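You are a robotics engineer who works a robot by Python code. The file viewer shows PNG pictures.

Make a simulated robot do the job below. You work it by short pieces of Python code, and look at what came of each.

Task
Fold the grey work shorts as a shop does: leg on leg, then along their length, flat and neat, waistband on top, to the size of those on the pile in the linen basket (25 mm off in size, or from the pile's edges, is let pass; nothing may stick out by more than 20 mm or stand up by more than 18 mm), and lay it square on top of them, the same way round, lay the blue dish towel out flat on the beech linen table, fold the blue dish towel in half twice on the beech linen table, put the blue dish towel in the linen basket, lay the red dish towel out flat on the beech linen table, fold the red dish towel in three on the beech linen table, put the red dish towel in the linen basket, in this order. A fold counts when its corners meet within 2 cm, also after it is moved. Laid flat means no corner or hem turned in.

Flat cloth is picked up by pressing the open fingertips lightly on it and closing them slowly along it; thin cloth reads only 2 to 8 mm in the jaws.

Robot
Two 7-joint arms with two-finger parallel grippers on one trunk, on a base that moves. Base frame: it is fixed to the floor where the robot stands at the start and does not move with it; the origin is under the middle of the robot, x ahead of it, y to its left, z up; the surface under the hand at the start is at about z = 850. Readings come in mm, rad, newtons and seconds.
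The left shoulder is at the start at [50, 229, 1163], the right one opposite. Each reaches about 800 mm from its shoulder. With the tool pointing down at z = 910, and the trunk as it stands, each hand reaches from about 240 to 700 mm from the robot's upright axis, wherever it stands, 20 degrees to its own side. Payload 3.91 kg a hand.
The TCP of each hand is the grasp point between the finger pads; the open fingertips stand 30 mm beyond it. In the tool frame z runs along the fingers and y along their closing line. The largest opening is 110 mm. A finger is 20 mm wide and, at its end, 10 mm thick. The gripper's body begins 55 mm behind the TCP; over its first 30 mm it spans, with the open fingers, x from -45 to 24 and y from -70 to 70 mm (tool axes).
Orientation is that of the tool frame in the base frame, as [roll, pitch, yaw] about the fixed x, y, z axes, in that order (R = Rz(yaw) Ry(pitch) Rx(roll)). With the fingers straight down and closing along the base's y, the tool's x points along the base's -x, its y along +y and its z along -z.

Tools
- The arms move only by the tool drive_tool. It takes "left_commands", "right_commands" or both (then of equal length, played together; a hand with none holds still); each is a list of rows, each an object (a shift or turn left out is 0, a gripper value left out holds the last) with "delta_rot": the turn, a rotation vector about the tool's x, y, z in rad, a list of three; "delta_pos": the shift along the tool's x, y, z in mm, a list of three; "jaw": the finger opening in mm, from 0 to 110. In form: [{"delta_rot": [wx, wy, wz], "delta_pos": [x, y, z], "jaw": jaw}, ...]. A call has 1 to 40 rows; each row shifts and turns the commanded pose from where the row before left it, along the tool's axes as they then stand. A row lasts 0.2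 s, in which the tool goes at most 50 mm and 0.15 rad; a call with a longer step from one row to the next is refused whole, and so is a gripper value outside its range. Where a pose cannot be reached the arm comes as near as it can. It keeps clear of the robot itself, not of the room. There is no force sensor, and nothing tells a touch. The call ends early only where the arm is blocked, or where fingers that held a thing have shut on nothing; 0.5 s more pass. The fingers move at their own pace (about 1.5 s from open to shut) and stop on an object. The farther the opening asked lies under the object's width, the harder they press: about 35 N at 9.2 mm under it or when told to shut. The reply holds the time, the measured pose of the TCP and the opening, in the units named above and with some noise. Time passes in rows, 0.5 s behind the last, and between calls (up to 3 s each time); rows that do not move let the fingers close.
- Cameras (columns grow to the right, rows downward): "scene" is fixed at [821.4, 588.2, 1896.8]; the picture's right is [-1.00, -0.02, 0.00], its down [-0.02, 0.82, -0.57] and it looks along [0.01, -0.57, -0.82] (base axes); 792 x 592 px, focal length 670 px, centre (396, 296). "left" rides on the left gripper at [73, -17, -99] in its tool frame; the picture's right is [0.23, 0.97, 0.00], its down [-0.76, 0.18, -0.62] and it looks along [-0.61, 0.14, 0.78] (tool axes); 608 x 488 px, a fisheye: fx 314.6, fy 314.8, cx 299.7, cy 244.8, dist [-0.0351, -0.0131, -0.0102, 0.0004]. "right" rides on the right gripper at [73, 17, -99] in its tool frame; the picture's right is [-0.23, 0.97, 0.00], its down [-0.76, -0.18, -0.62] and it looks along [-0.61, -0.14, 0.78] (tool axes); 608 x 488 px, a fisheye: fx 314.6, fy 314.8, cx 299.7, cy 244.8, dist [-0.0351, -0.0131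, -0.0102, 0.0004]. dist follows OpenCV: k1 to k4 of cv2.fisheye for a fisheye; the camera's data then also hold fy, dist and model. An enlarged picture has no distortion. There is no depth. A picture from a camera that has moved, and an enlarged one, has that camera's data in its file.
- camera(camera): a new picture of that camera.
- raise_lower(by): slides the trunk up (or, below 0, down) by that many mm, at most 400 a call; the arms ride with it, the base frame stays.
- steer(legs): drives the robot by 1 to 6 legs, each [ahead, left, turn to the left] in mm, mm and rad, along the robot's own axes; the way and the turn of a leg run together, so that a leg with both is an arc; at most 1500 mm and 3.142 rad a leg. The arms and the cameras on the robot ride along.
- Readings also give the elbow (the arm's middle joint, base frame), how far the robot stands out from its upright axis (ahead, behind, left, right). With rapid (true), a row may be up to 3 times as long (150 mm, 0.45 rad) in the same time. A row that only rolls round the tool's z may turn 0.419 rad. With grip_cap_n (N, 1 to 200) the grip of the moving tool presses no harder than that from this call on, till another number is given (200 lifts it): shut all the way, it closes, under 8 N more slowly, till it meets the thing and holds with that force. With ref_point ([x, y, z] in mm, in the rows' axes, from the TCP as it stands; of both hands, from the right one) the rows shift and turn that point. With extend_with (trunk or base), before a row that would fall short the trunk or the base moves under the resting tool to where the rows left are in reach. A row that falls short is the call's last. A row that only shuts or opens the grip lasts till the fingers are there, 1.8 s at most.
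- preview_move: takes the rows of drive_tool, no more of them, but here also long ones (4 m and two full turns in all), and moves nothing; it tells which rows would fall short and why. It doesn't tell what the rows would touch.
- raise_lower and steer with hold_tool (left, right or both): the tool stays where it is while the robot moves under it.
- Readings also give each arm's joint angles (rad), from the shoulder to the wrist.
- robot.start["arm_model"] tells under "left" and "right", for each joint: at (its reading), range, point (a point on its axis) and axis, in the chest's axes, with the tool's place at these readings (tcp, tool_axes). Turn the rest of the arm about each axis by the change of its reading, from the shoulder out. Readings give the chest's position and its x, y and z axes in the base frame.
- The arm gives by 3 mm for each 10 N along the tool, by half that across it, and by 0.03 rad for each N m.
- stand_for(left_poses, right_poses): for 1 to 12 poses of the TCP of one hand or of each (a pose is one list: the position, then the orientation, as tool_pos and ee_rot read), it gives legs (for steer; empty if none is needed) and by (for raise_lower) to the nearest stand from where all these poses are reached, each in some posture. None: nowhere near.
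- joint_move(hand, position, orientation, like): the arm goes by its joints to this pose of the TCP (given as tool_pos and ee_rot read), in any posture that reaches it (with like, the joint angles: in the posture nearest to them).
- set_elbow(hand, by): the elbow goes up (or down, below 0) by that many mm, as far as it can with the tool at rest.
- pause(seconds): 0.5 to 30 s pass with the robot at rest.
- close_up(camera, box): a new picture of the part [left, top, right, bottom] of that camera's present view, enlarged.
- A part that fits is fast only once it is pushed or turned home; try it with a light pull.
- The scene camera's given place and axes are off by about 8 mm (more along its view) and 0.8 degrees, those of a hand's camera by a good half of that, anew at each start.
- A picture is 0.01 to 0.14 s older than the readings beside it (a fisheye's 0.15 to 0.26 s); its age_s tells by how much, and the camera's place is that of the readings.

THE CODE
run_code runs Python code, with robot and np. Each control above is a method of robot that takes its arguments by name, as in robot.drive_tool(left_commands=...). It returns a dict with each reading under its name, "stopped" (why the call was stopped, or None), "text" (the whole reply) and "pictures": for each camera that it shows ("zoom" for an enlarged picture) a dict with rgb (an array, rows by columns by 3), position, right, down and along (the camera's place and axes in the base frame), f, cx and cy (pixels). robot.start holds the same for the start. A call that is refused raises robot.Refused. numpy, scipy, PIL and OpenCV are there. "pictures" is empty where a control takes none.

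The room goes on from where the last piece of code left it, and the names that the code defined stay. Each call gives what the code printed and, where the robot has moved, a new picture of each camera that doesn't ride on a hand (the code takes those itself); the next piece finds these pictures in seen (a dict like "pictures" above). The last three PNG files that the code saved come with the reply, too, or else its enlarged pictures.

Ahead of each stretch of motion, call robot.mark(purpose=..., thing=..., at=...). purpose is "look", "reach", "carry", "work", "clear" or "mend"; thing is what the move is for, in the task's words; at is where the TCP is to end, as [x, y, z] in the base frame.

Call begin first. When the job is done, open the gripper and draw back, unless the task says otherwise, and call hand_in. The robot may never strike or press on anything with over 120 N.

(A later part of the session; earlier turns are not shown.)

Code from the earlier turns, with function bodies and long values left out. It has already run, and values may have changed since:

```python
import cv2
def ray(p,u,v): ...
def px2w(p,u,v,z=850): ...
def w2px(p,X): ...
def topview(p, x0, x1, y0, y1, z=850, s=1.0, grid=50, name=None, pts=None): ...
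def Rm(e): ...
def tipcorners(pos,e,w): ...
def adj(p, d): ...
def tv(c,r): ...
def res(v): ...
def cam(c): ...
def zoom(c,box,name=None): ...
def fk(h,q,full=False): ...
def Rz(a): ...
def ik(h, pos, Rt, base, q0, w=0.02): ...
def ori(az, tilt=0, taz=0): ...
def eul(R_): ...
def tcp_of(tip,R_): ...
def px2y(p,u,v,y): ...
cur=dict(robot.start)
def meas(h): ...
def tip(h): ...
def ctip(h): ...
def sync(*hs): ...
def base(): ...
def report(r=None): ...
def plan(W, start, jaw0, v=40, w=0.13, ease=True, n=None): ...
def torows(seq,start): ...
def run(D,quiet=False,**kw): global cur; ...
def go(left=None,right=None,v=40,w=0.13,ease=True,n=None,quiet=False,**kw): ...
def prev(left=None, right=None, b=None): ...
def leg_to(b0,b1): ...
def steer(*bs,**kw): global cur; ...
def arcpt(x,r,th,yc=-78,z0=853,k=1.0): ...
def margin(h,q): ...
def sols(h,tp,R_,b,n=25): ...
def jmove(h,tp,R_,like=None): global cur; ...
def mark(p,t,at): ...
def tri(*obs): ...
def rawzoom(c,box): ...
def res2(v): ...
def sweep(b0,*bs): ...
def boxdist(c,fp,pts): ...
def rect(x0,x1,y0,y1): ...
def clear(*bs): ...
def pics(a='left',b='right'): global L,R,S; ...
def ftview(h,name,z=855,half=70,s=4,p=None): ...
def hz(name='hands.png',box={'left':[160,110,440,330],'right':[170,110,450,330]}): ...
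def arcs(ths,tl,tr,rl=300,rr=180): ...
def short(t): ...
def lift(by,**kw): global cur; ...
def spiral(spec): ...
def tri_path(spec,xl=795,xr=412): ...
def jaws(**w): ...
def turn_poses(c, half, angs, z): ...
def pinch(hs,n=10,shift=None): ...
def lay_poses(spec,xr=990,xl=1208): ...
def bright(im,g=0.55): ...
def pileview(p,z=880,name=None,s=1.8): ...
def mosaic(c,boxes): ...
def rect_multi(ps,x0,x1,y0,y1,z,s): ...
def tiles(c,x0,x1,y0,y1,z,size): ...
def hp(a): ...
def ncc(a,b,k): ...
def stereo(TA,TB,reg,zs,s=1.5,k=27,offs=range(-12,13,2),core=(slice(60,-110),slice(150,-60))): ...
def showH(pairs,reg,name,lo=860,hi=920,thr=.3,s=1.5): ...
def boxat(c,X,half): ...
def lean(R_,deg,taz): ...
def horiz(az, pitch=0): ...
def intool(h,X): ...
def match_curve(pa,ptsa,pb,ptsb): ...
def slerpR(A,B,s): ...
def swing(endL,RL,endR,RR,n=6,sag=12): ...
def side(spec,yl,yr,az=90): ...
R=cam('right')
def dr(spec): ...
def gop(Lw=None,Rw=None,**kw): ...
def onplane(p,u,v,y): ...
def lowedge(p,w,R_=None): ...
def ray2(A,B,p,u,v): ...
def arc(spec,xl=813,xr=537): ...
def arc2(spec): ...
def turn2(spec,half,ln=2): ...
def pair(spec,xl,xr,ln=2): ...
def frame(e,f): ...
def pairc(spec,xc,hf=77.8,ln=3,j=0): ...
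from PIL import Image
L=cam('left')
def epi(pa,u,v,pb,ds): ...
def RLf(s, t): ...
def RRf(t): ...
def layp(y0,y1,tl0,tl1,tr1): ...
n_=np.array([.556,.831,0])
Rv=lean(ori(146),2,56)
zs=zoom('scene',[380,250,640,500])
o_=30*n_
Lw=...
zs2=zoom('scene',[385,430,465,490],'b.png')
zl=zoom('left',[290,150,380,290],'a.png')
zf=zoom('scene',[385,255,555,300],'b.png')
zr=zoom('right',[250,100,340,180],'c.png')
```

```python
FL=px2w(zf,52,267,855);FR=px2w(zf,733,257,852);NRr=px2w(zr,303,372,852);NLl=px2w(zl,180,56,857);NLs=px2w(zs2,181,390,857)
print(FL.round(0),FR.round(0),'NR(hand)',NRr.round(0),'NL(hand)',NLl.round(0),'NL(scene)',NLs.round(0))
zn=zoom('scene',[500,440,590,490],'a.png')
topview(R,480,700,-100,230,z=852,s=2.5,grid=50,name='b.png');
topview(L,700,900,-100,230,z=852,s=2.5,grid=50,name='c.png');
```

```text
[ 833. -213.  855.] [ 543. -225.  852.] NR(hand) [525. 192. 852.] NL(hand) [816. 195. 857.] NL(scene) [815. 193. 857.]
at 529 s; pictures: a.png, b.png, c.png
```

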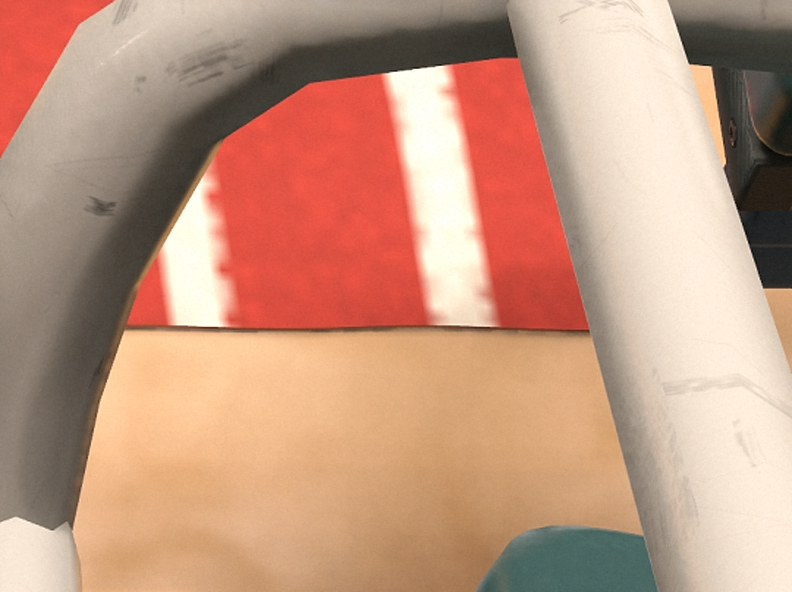

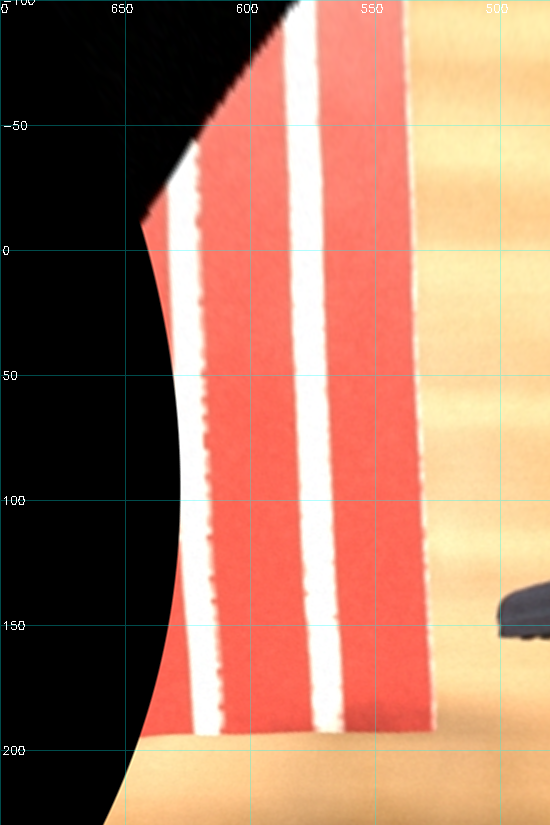

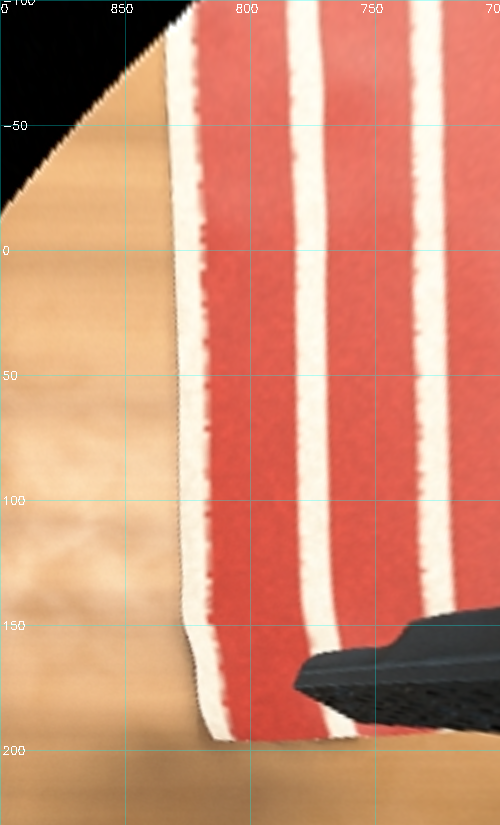

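```python
def pr(spec,xl=789,xr=571,azl=182,azr=182,dy=4.5,ln=0,j=0):
    # spec (y,z,forward tilt[,jaw])
    Lw=[];Rw=[]
    for q in spec:
        y,z,t=q[:3]; jj=q[3] if len(q)>3 else j
        Lw.append(([xl,y+dy/2,z],lean(lean(ori(azl),ln,180),t,-90),jj)); Rw.append(([xr,y-dy/2,z],lean(lean(ori(azr),ln,0),t,-90),jj))
    return Lw,Rw
spec=[(90,905,0,50),(62,875,0,50),(62,850,0,50),(62,1000,0),(66,1122,0),(55,1103,0),(0,1050,2),(-90,972,6),(-75,958,12),(-40,935,22),(-10,908,30),(18,885,37),(33,870,40),(60,885,30),(70,930,15)]
for azl in (182,):
    Lw,Rw=pr(spec,azl=azl)
    print(azl,short(prev(Lw,Rw)))
```

```text
182 every row is in reach
at 529 s; pictures: scene
```

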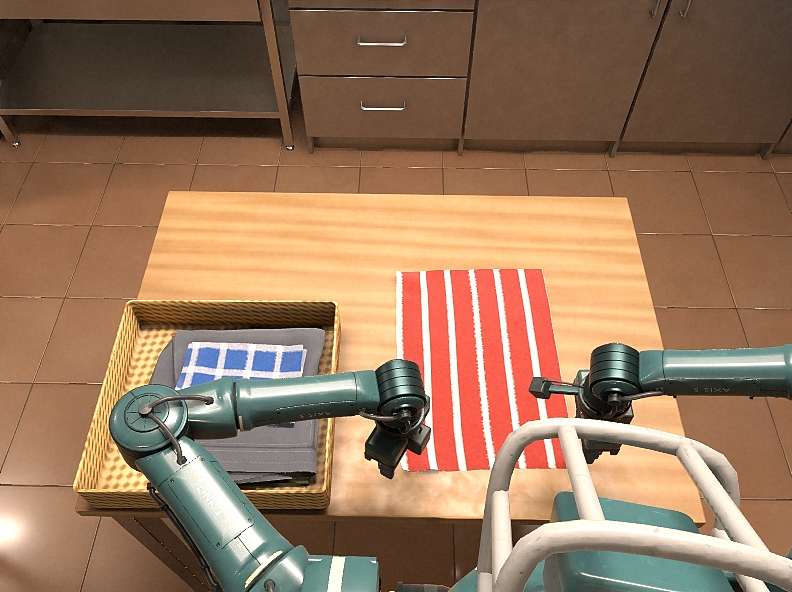

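```python
mark('reach','red dish towel',[789,63,880])
Lw,Rw=pr([(85,900,0,50),(62,872,0,50),(61.5,850,0,50)],dy=3)
ok=gop(Lw,Rw,v=32)
pics()
topview(L,740,880,-20,220,z=852,s=3,grid=20,name='a.png');
Image.fromarray(np.hstack([ftview('left',None,z=852,half=150,s=2,p=L),ftview('right',None,z=852,half=150,s=2,p=R)])).save('a.png')
```

```text
left tip [788.   64.3 854.1] err [-1.   1.3  4.1] rot 0.3 w 49.2 q [1.489, 0.548, -1.74, 1.6, -1.651, 1.363, 2.688]
right tip [572.6  60.  853.5] err [ 1.6 -0.   3.5] rot 0.2 w 49.0 q [1.73, 0.351, -2.093, 1.517, -1.375, 1.117, -0.539]
base [ 666.8  549.2  -90.7 1162.9] t 530.7 stopped None
at 531 s; pictures: scene, hands.png, a.png
```

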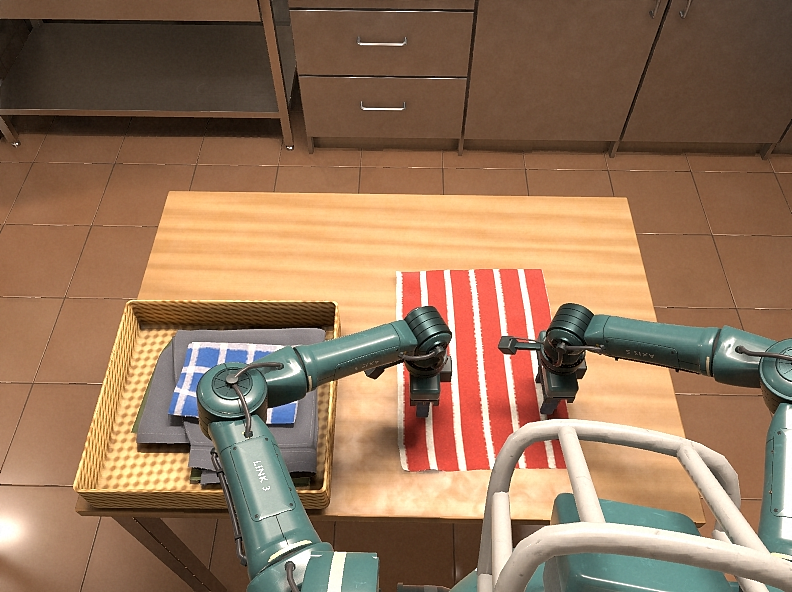

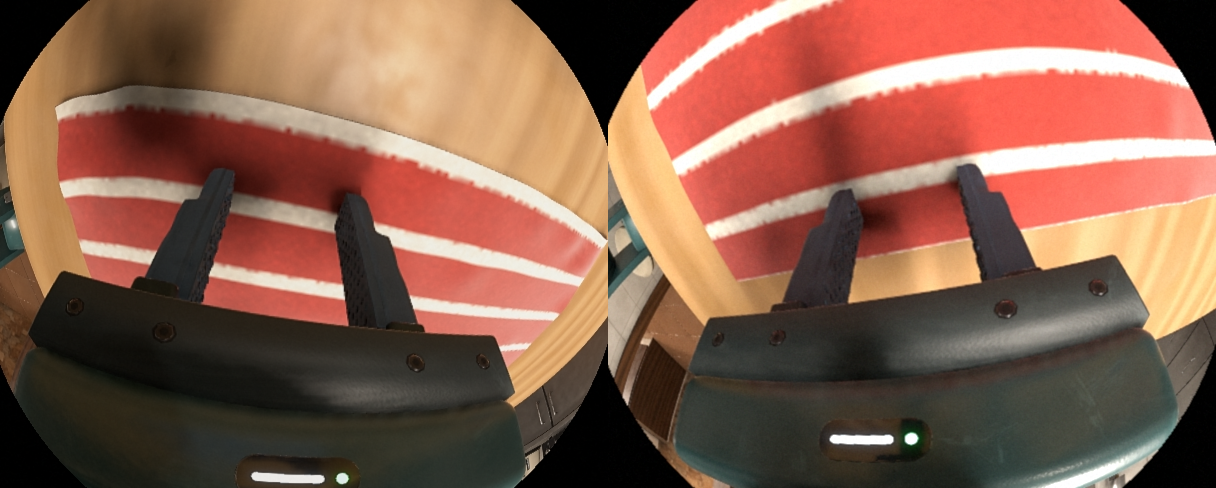

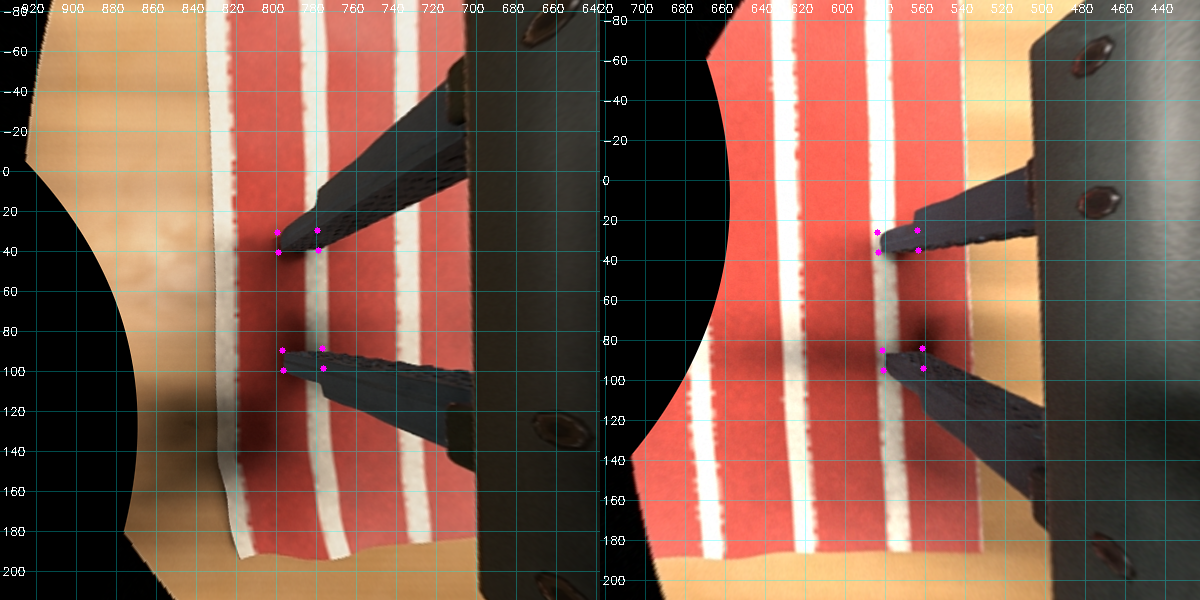

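```python
zs=zoom('scene',[390,370,590,490])
topview(zs,510,850,0,215,z=852,s=3,grid=20,name='a.png');
```

```text
at 531 s; pictures: a.png
```

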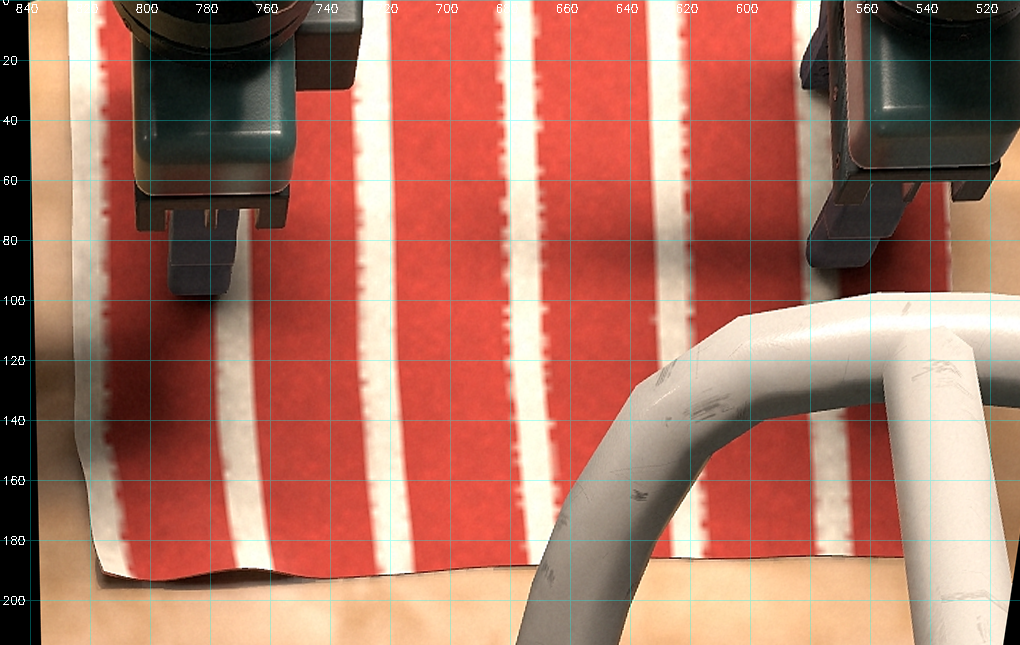

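```python
mark('work','red dish towel',[789,66,1150])
pinch(['left','right'])
pics()
if min(cur['left_gripper_width'],cur['right_gripper_width'])>1.2:
    Lw,Rw=pr([(58,900,0),(52,1000,0),(58,1080,0),(66,1122,0)],dy=2,xl=789.5,xr=570.5)
    gop(Lw,Rw,v=32)
    pics()
```

```text
left tip [787.7  63.7 854. ] err [-1.3  0.7  4. ] rot 0.5 w 2.3 q [1.491, 0.548, -1.74, 1.602, -1.655, 1.363, 2.693]
right tip [572.4  58.5 853.4] err [ 1.4 -1.5  3.4] rot 0.4 w 5.3 q [1.73, 0.346, -2.093, 1.511, -1.377, 1.122, -0.543]
base [ 666.7  548.7  -90.7 1162.6] t 549.1 stopped None
left tip [ 788.9   69.1 1123.1] err [-0.6  2.1  1.1] rot 0.3 w 2.3 q [2.002, 0.518, -1.618, 1.494, -1.206, 1.763, 2.623]
right tip [ 571.2   65.9 1123.4] err [0.7 0.9 1.4] rot 0.3 w 2.3 q [2.14, 0.384, -1.836, 1.415, -1.047, 1.621, -0.649]
base [ 666.9  548.3  -90.7 1163.4] t 551.7 stopped None
at 553 s; pictures: scene, hands.png
```

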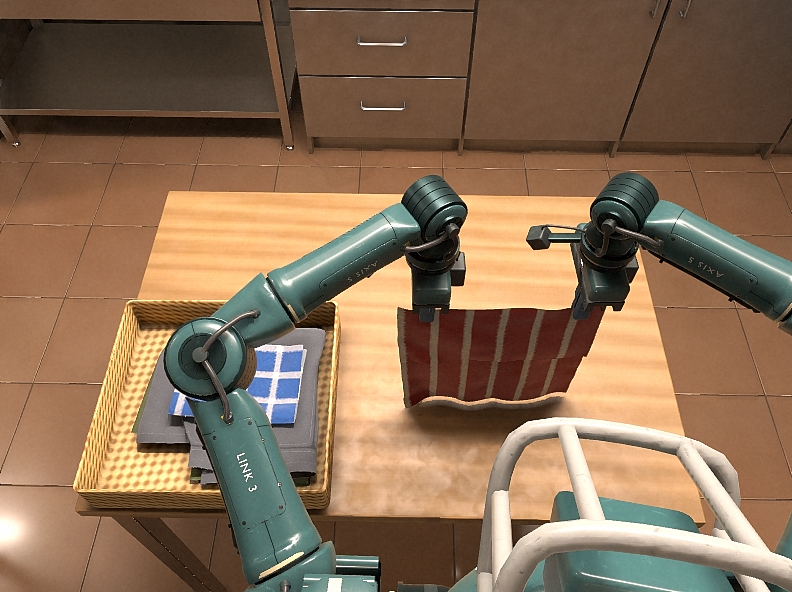

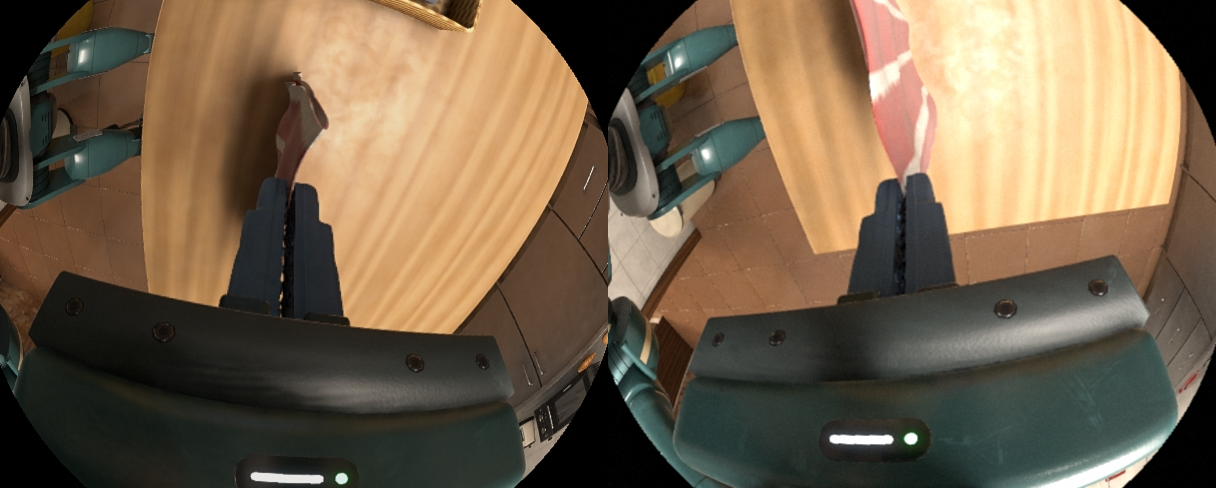

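```python
zs=zoom('scene',[385,280,625,430],'a.png')
zl=zoom('left',[240,55,370,195],'b.png')
```

```text
at 554 s; pictures: a.png, b.png
```

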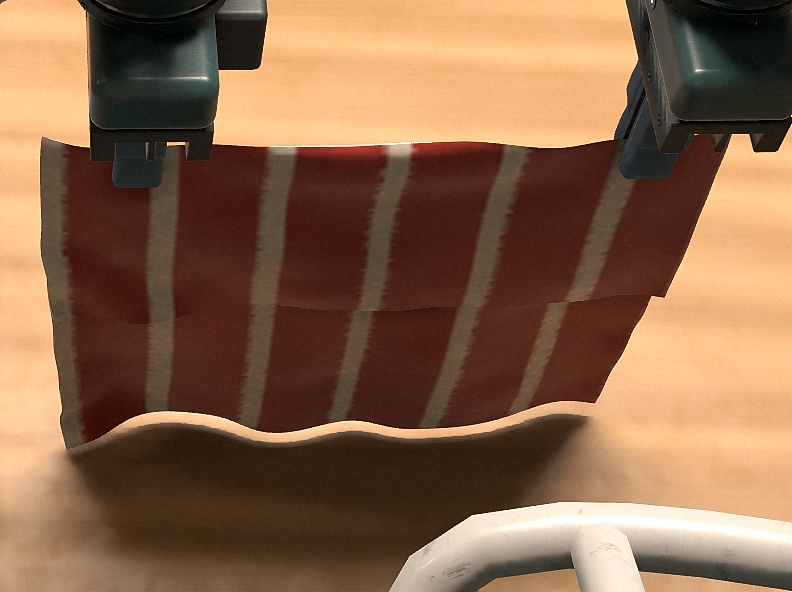

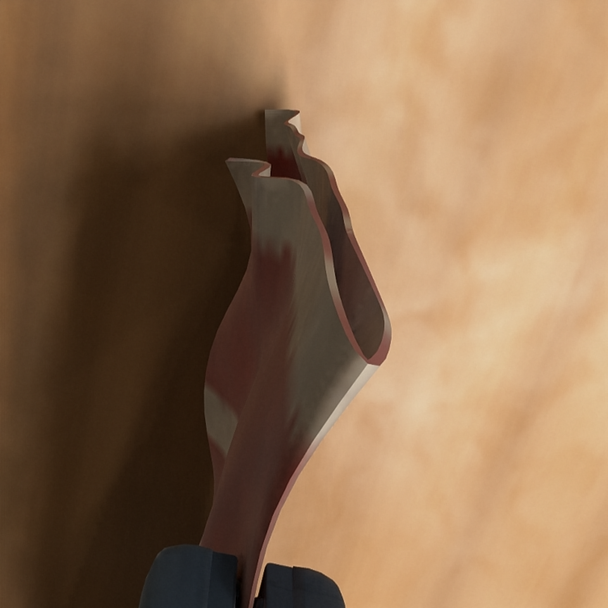

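```python
mark('work','red dish towel',[789,-85,1005])
Lw,Rw=pr([(52,1113,0),(25,1090,1),(-12,1052,2),(-52,1011,4),(-88,976,5)],dy=2,xl=789.5,xr=570.5)
gop(Lw,Rw,v=22)
pics()
zs=zoom('scene',[385,280,625,430],'a.png')
```

```text
left tip [788.5 -84.8 976.5] err [-1.   2.2  0.5] rot 0.3 w 2.3 q [1.695, 0.237, -1.73, 0.852, -1.447, 1.484, 2.227]
right tip [571.6 -88.4 976.6] err [1.1 0.6 0.6] rot 0.3 w 2.3 q [1.756, 0.073, -1.946, 0.695, -1.223, 1.417, -1.047]
base [ 666.9  548.3  -90.7 1162.7] t 557.0 stopped None
at 558 s; pictures: scene, hands.png, a.png
```

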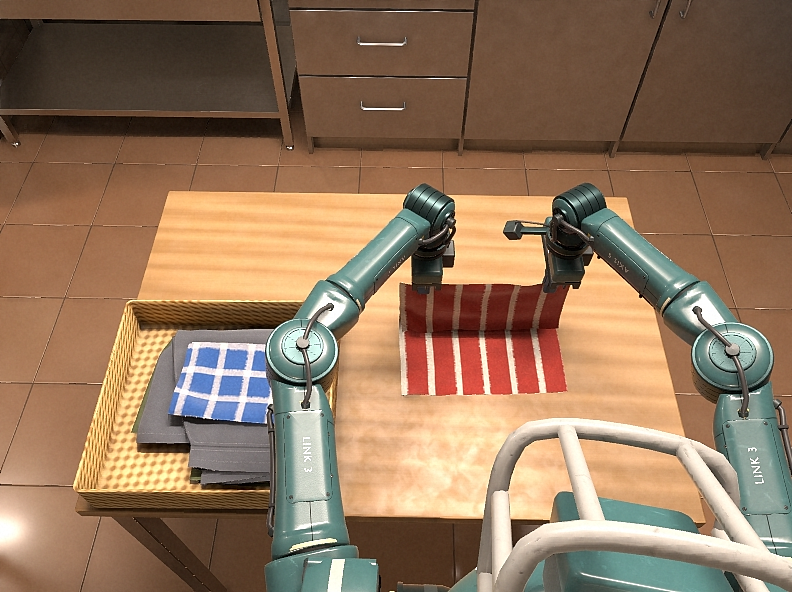

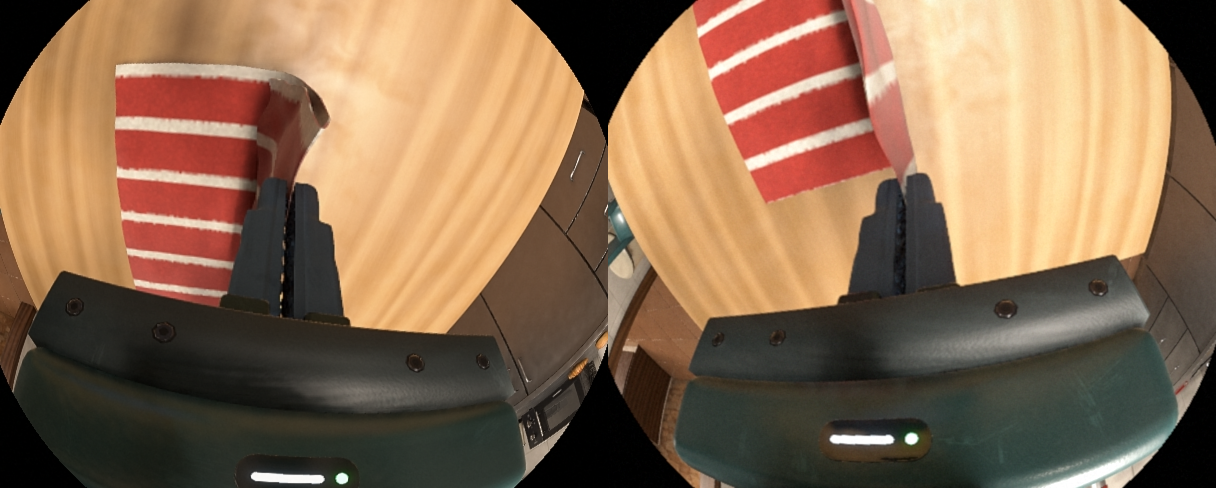

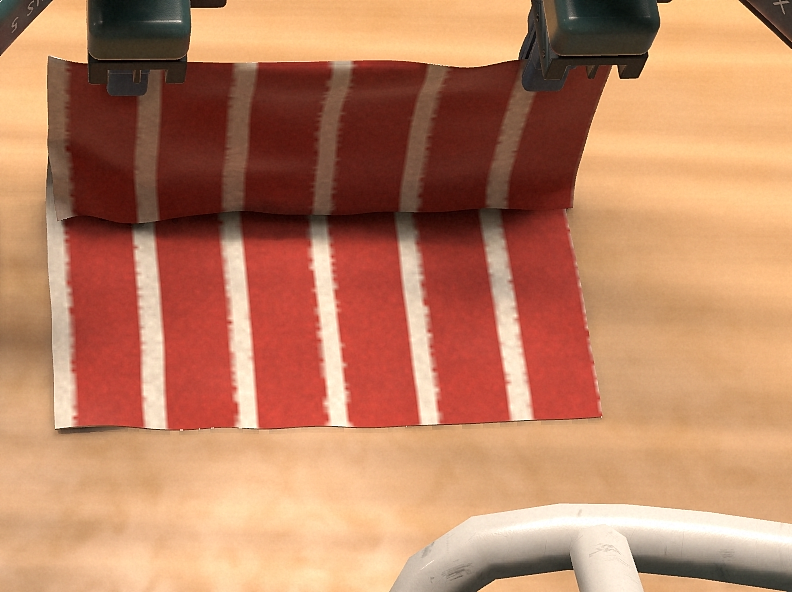

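```python
print('scene',px2w(zs,55,429,855).round(0),px2w(zs,180,430,852).round(0),px2w(zs,500,421,852).round(0),px2w(zs,602,417,852).round(0))
print('left',px2w(L,116,66,856).round(0),px2w(L,117,122,853).round(0),'right',px2w(R,158,203,853).round(0),px2w(R,137,162,853).round(0))
zl=zoom('left',[230,50,350,170],'a.png')
Image.fromarray(np.hstack([topview(L,700,860,-130,100,z=853,s=3,grid=20),topview(R,500,660,-130,100,z=853,s=3,grid=20)])).save('b.png')
```

```text
scene [819.  58. 855.] [753.  56. 852.] [584.  48. 852.] [529.  45. 852.]
left [821.  58. 856.] [770.  54. 853.] right [528.  49. 853.] [575.  52. 853.]
at 559 s; pictures: a.png, b.png
```

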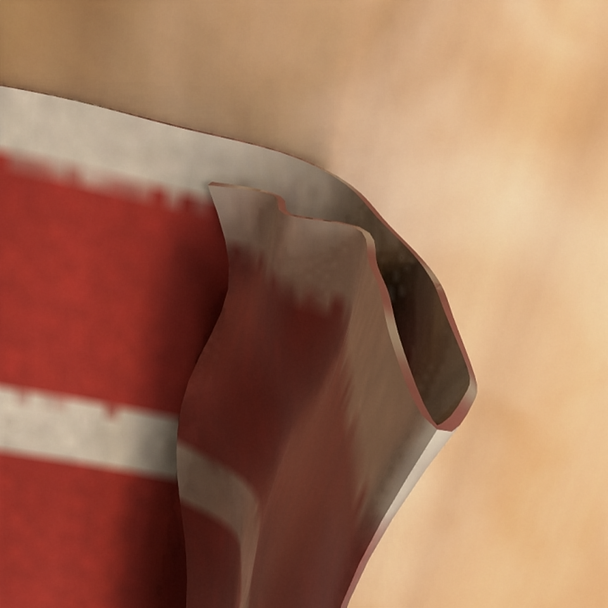

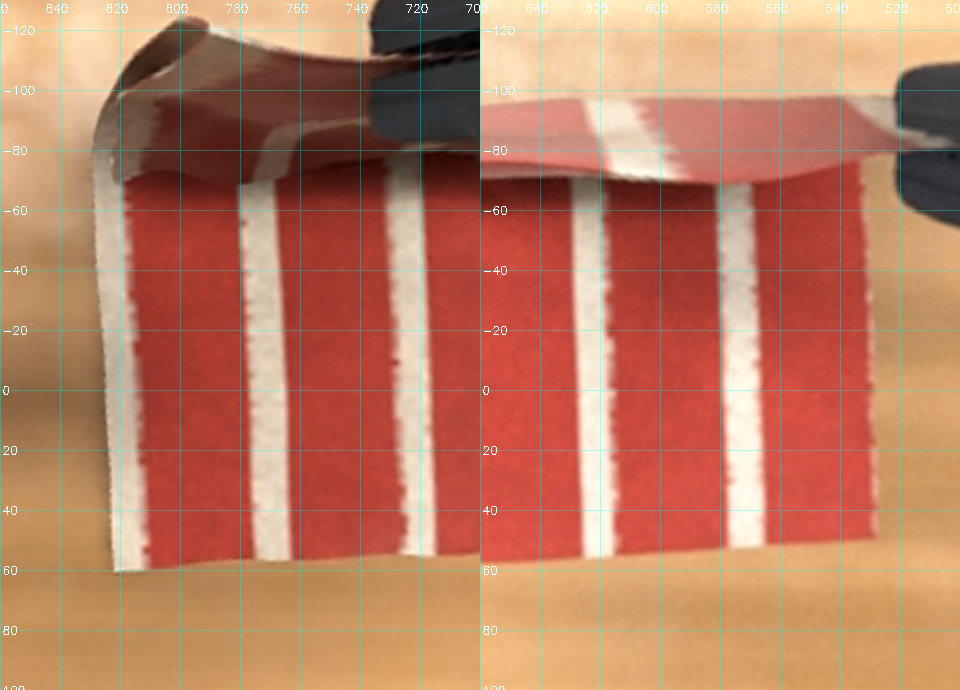

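```python
spec=[(-80,966,5),(-76,960,7),(-62,954,11),(-42,945,17),(-17,928,25),(4,906,32),(21,884,38),(31.5,870,40)]
Lw=[];Rw=[]
for y,z,t in spec:
    s=(y+88)/119.5
    a,b=pr([(y,z,t)],dy=2+1.5*s,xl=789.5-7.5*s,xr=570.5-6.5*s); Lw+=a;Rw+=b
mark('work','red dish towel',[782,52,893])
gop(Lw,Rw,v=14,w=0.1)
pics()
zs=zoom('scene',[385,280,625,430],'a.png')
zl=zoom('left',[230,40,500,240],'b.png')
```

```text
left tip [781.5  34.6 870.6] err [-0.5  1.3  0.6] rot 0.2 w 2.3 q [1.114, 0.667, -1.47, 2.009, -2.663, 1.412, 3.011]
right tip [565.3  29.9 870.7] err [1.3 0.1 0.7] rot 0.1 w 2.3 q [1.775, 0.421, -2.234, 1.955, -2.433, 1.059, 0.319]
base [ 666.8  548.1  -90.7 1163.5] t 562.1 stopped None
at 563 s; pictures: scene, hands.png, a.png, b.png
```

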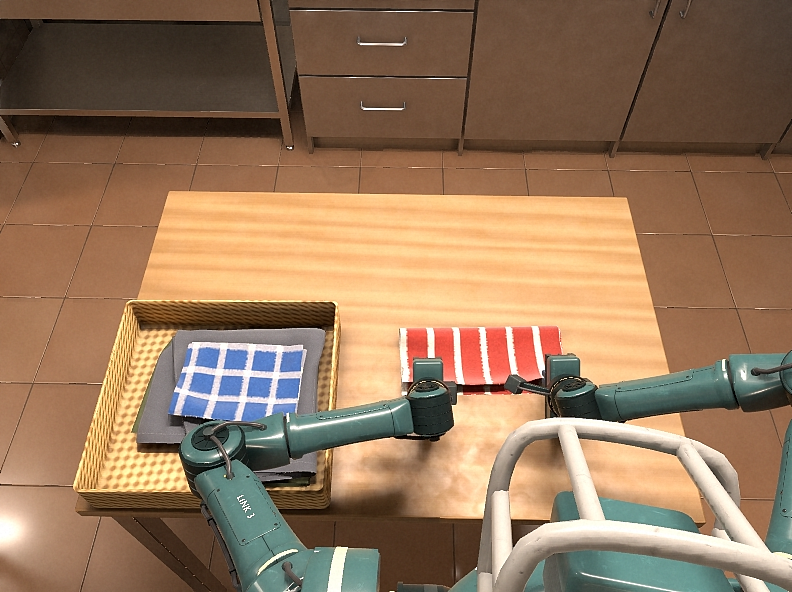

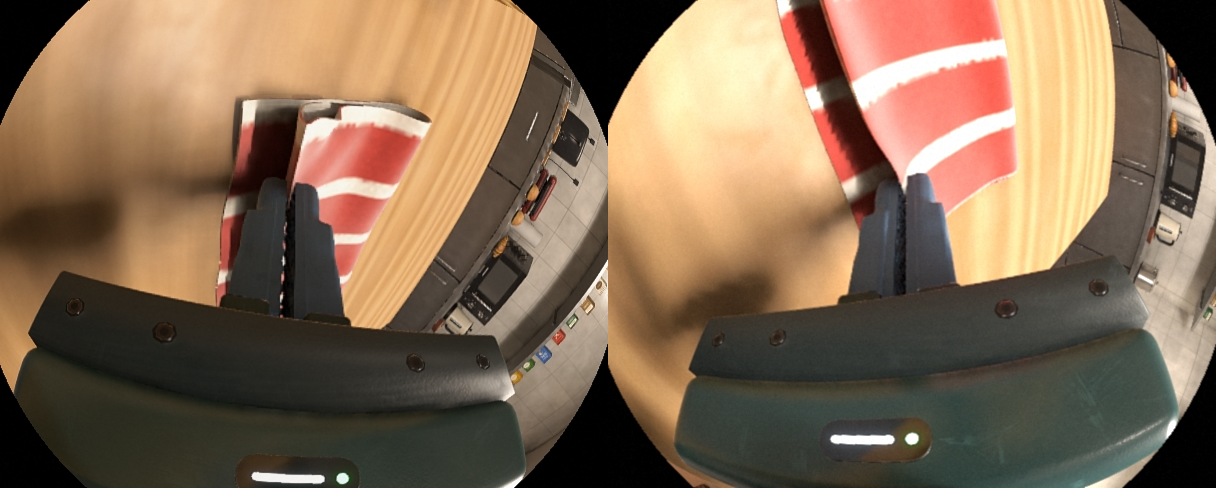

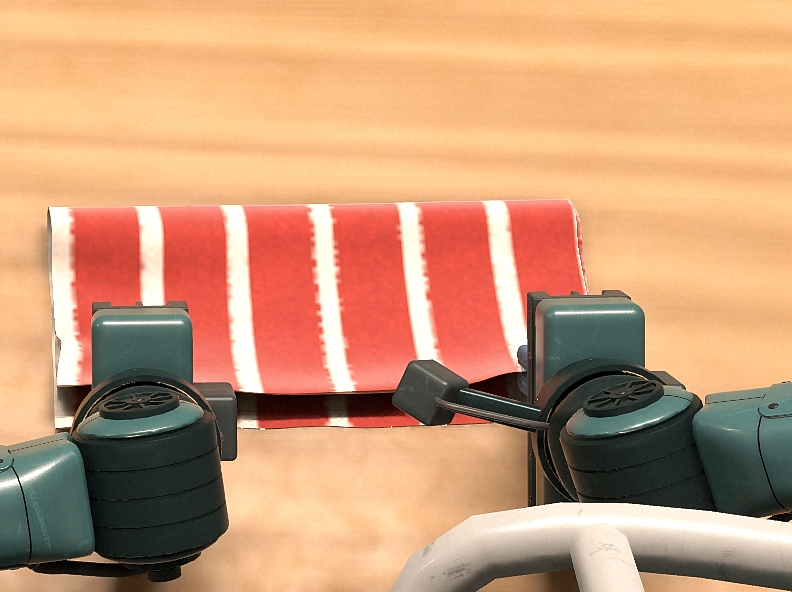

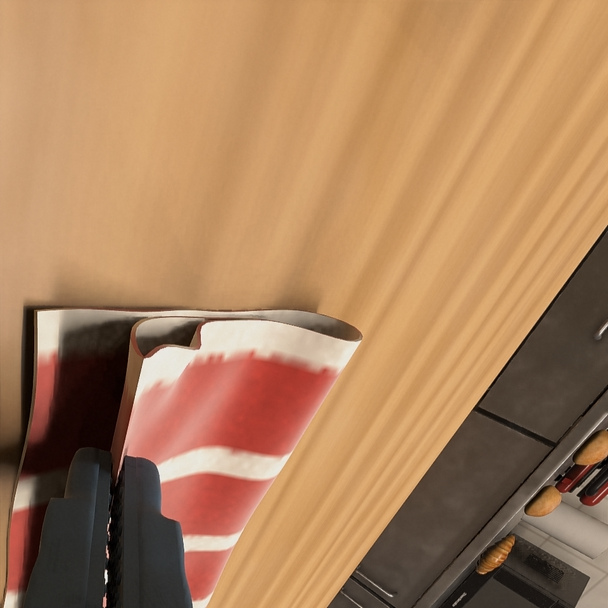

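```python
zl=zoom('left',[345,75,445,145],'a.png')
zl2=zoom('left',[285,75,385,145],'b.png')
zr=zoom('right',[335,140,425,220]); zs2=zoom('scene',[535,315,585,365])
a=cv2.resize(zr['rgb'],(608,608)); b=cv2.resize(zs2['rgb'],(813,608))
Image.fromarray(np.hstack([a,b])).save('c.png')
```

```text
at 563 s; pictures: a.png, b.png, c.png
```

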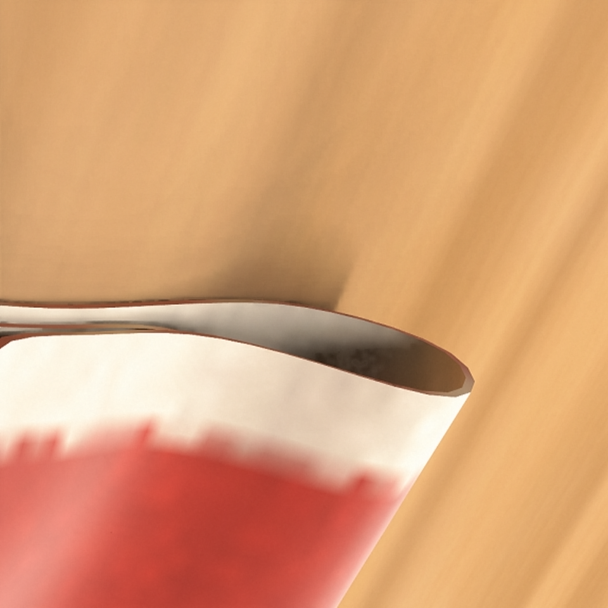

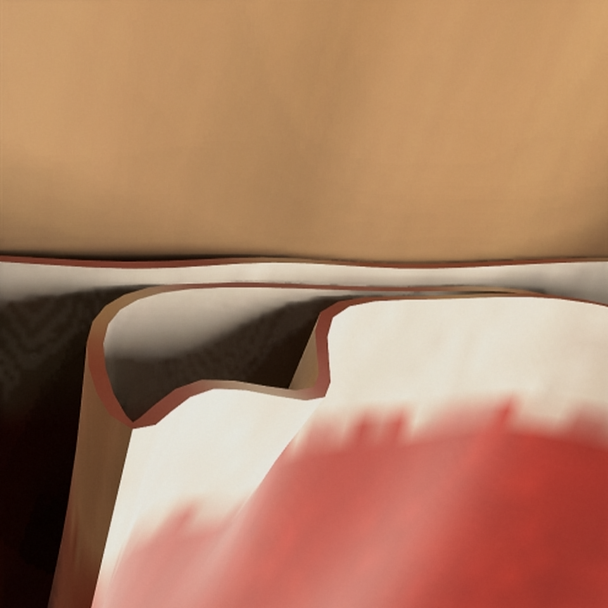

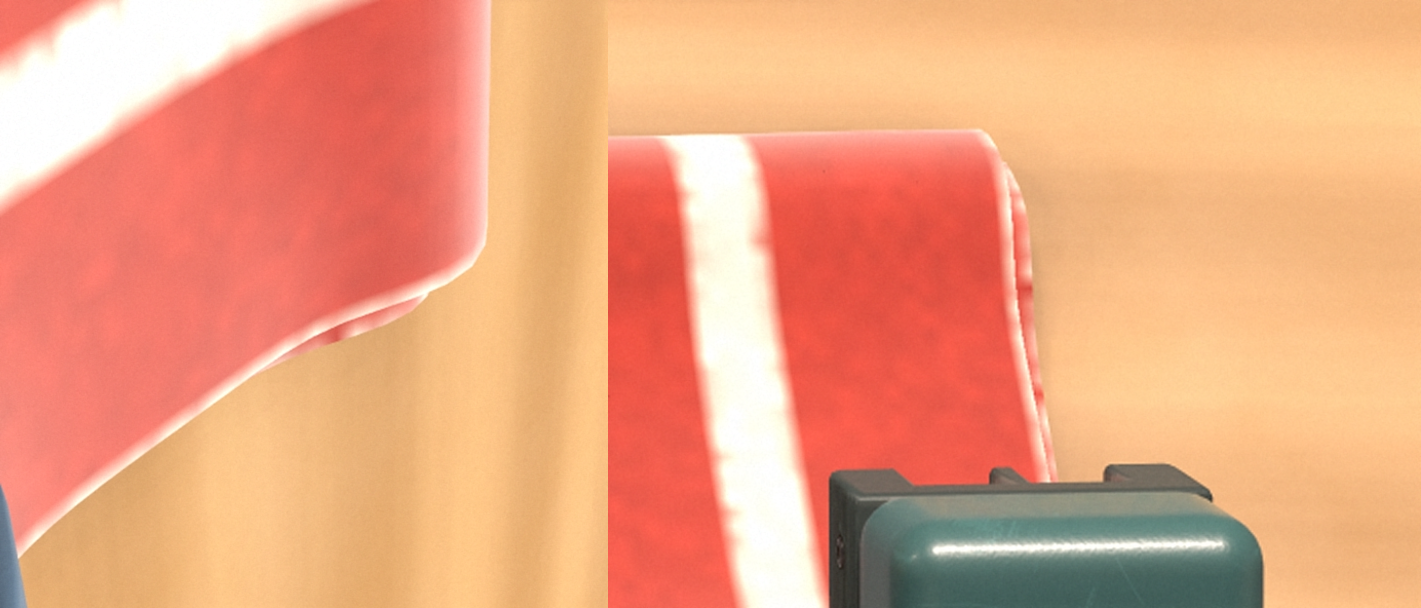

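```python
def onside(p,u,v,x0=828,k=-0.038,y0=-70):
    d=ray(p,u,v);o=np.array(p['position']); n=np.array([1,-k,0]); t=(np.array([x0,y0,0])-o)@n/(d@n); return o+d*t
print(np.array(zl['position']).round(0))
for x0 in (828,826):
    print('bottom',[onside(zl,u,v,x0).round(0)[1:].tolist() for u,v in ((0,303),(230,300),(340,312),(420,342),(473,385))])
    print('top',[onside(zl,u,v,x0).round(0)[1:].tolist() for u,v in ((455,395),(380,383),(280,352),(180,334),(20,338))])
print('shadow',px2w(zl,330,358,854).round(0),px2w(zl,420,372,858).round(0),'flap vanish',px2w(zl,180,332,856).round(0))
for nm,(u,v) in dict(crease=(133,428),a=(200,385),b=(325,395),c=(325,315),fl1=(92,340),fl2=(125,295),fl3=(220,286)).items(): print(nm,onside(zl2,u,v).round(0),onside(zl2,u,v,826).round(0))
print('hem',px2w(L,243,101,856).round(0))
Image.fromarray(np.clip((zl['rgb'][280:420,150:500]/255.)**0.6*255,0,255).astype(np.uint8)).resize((1400,560),Image.LANCZOS).save('a.png')
topview(zs,510,850,-110,80,z=858,s=3,grid=20,name='b.png');
```

```text
[852. 124. 956.]
bottom [[-5.0, 850.0], [-55.0, 846.0], [-78.0, 849.0], [-81.0, 860.0], [-68.0, 875.0]]
top [[-58.0, 878.0], [-47.0, 874.0], [-40.0, 864.0], [-27.0, 859.0], [3.0, 861.0]]
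bottom [[-14.0, 844.0], [-67.0, 839.0], [-91.0, 842.0], [-94.0, 854.0], [-80.0, 870.0]]
top [[-70.0, 873.0], [-58.0, 868.0], [-50.0, 858.0], [-37.0, 853.0], [-5.0, 855.0]]
shadow [824. -71. 854.] [824. -89. 858.] flap vanish [826. -31. 856.]
crease [823.  49. 883.] [822.  44. 879.]
a [824.  37. 877.] [822.  32. 872.]
b [824.  27. 879.] [823.  21. 874.]
c [825.  10. 864.] [823.   3. 858.]
fl1 [824.  40. 869.] [822.  35. 863.]
fl2 [824.  29. 860.] [822.  23. 854.]
fl3 [825.  16. 857.] [823.  10. 851.]
hem [823.  58. 856.]
at 563 s; pictures: a.png, b.png
```

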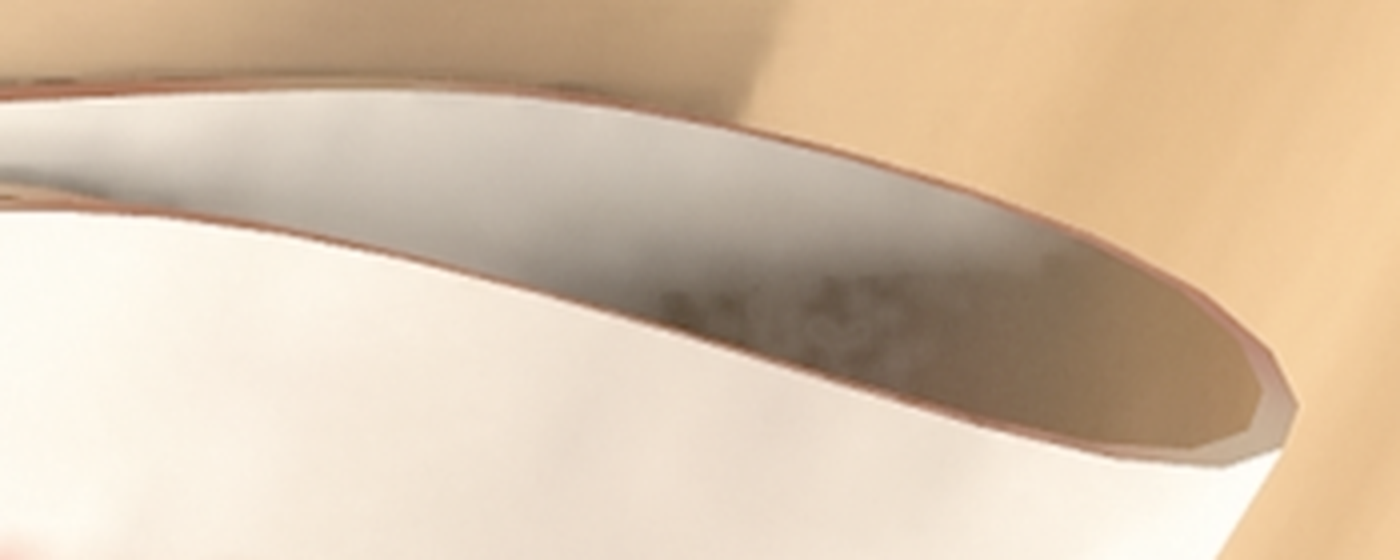

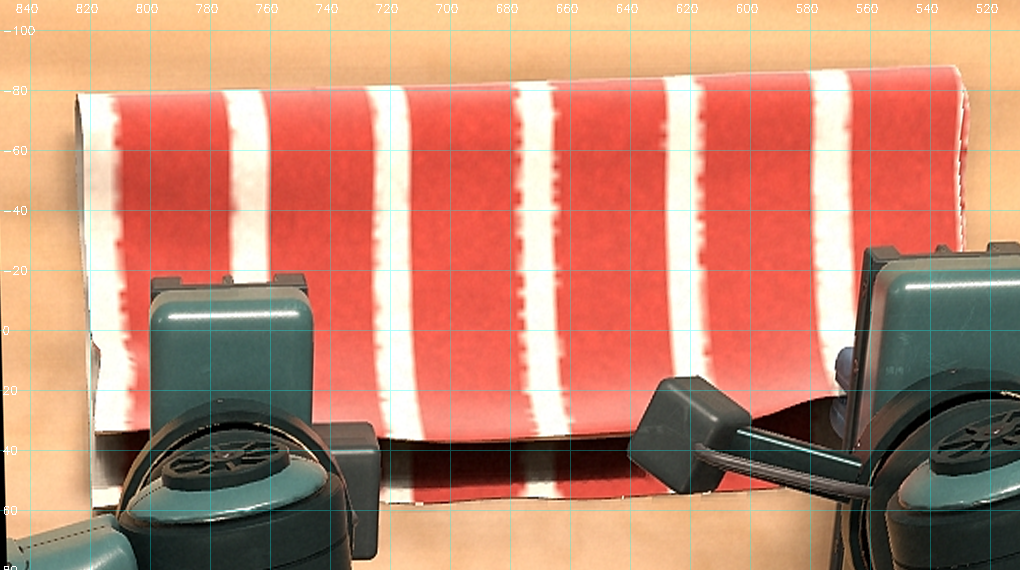

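```python
mark('clear','red dish towel',[782,60,985])
Lw,Rw=pr([(50,870,35,16),(72,872,27,18),(80,895,18,28),(60,950,6,50)],dy=3.5,xl=782,xr=564)
t=prev(Lw,Rw); print(short(t))
if 'every row' in t:
    jaws(left=16,right=16)
    go(Lw,Rw,v=20,w=0.12)
pics()
zs=zoom('scene',[385,280,625,430],'a.png')
```

```text
every row is in reach
left tip [781.2  63.7 951.2] err [-0.8  2.   1.2] rot 0.2 w 51.1 q [1.319, 0.557, -1.229, 1.742, -1.847, 1.759, 2.723]
right tip [565.   58.8 951.1] err [1.  0.6 1.1] rot 0.2 w 50.6 q [1.932, 0.44, -2.032, 1.676, -1.361, 1.203, -0.476]
base [ 666.9  548.2  -90.7 1164.4] t 565.3 stopped None
at 565 s; pictures: scene, hands.png, a.png
```

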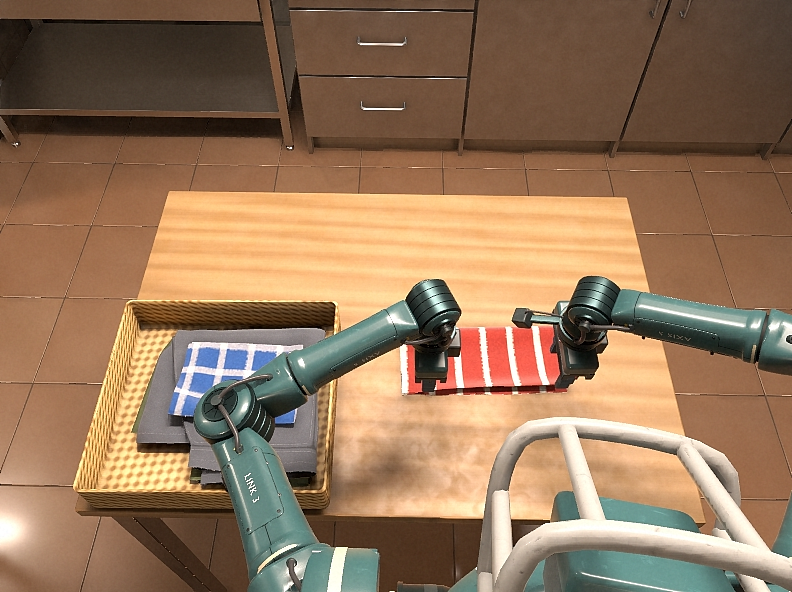

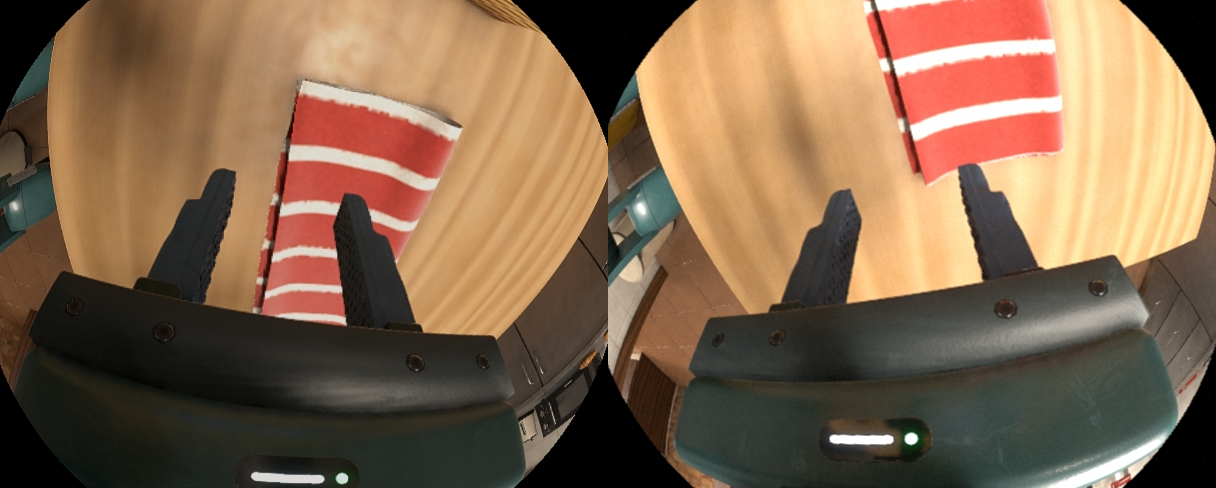

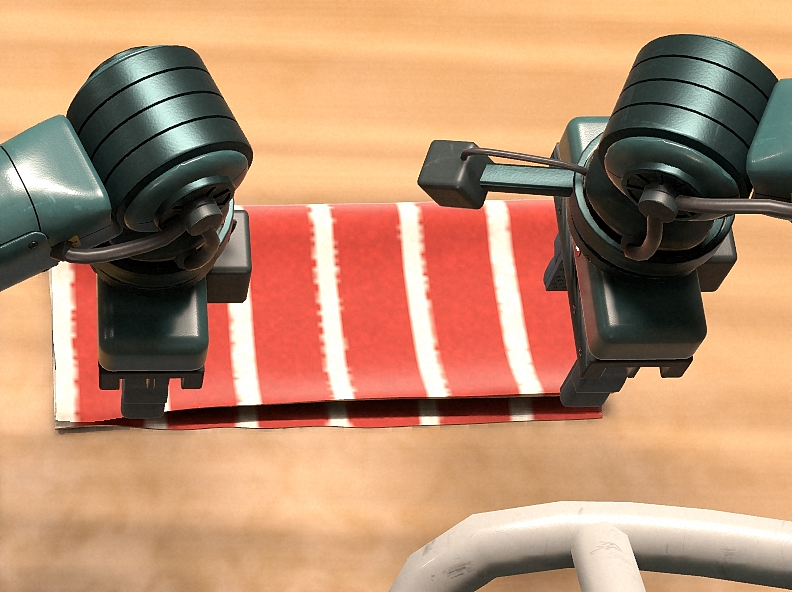

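```python
zr=zoom('right',[270,100,370,200],'a.png')
zl=zoom('left',[265,60,475,160],'b.png')
zs2=zoom('scene',[505,350,585,410],'c.png')
```

```text
at 565 s; pictures: a.png, b.png, c.png
```

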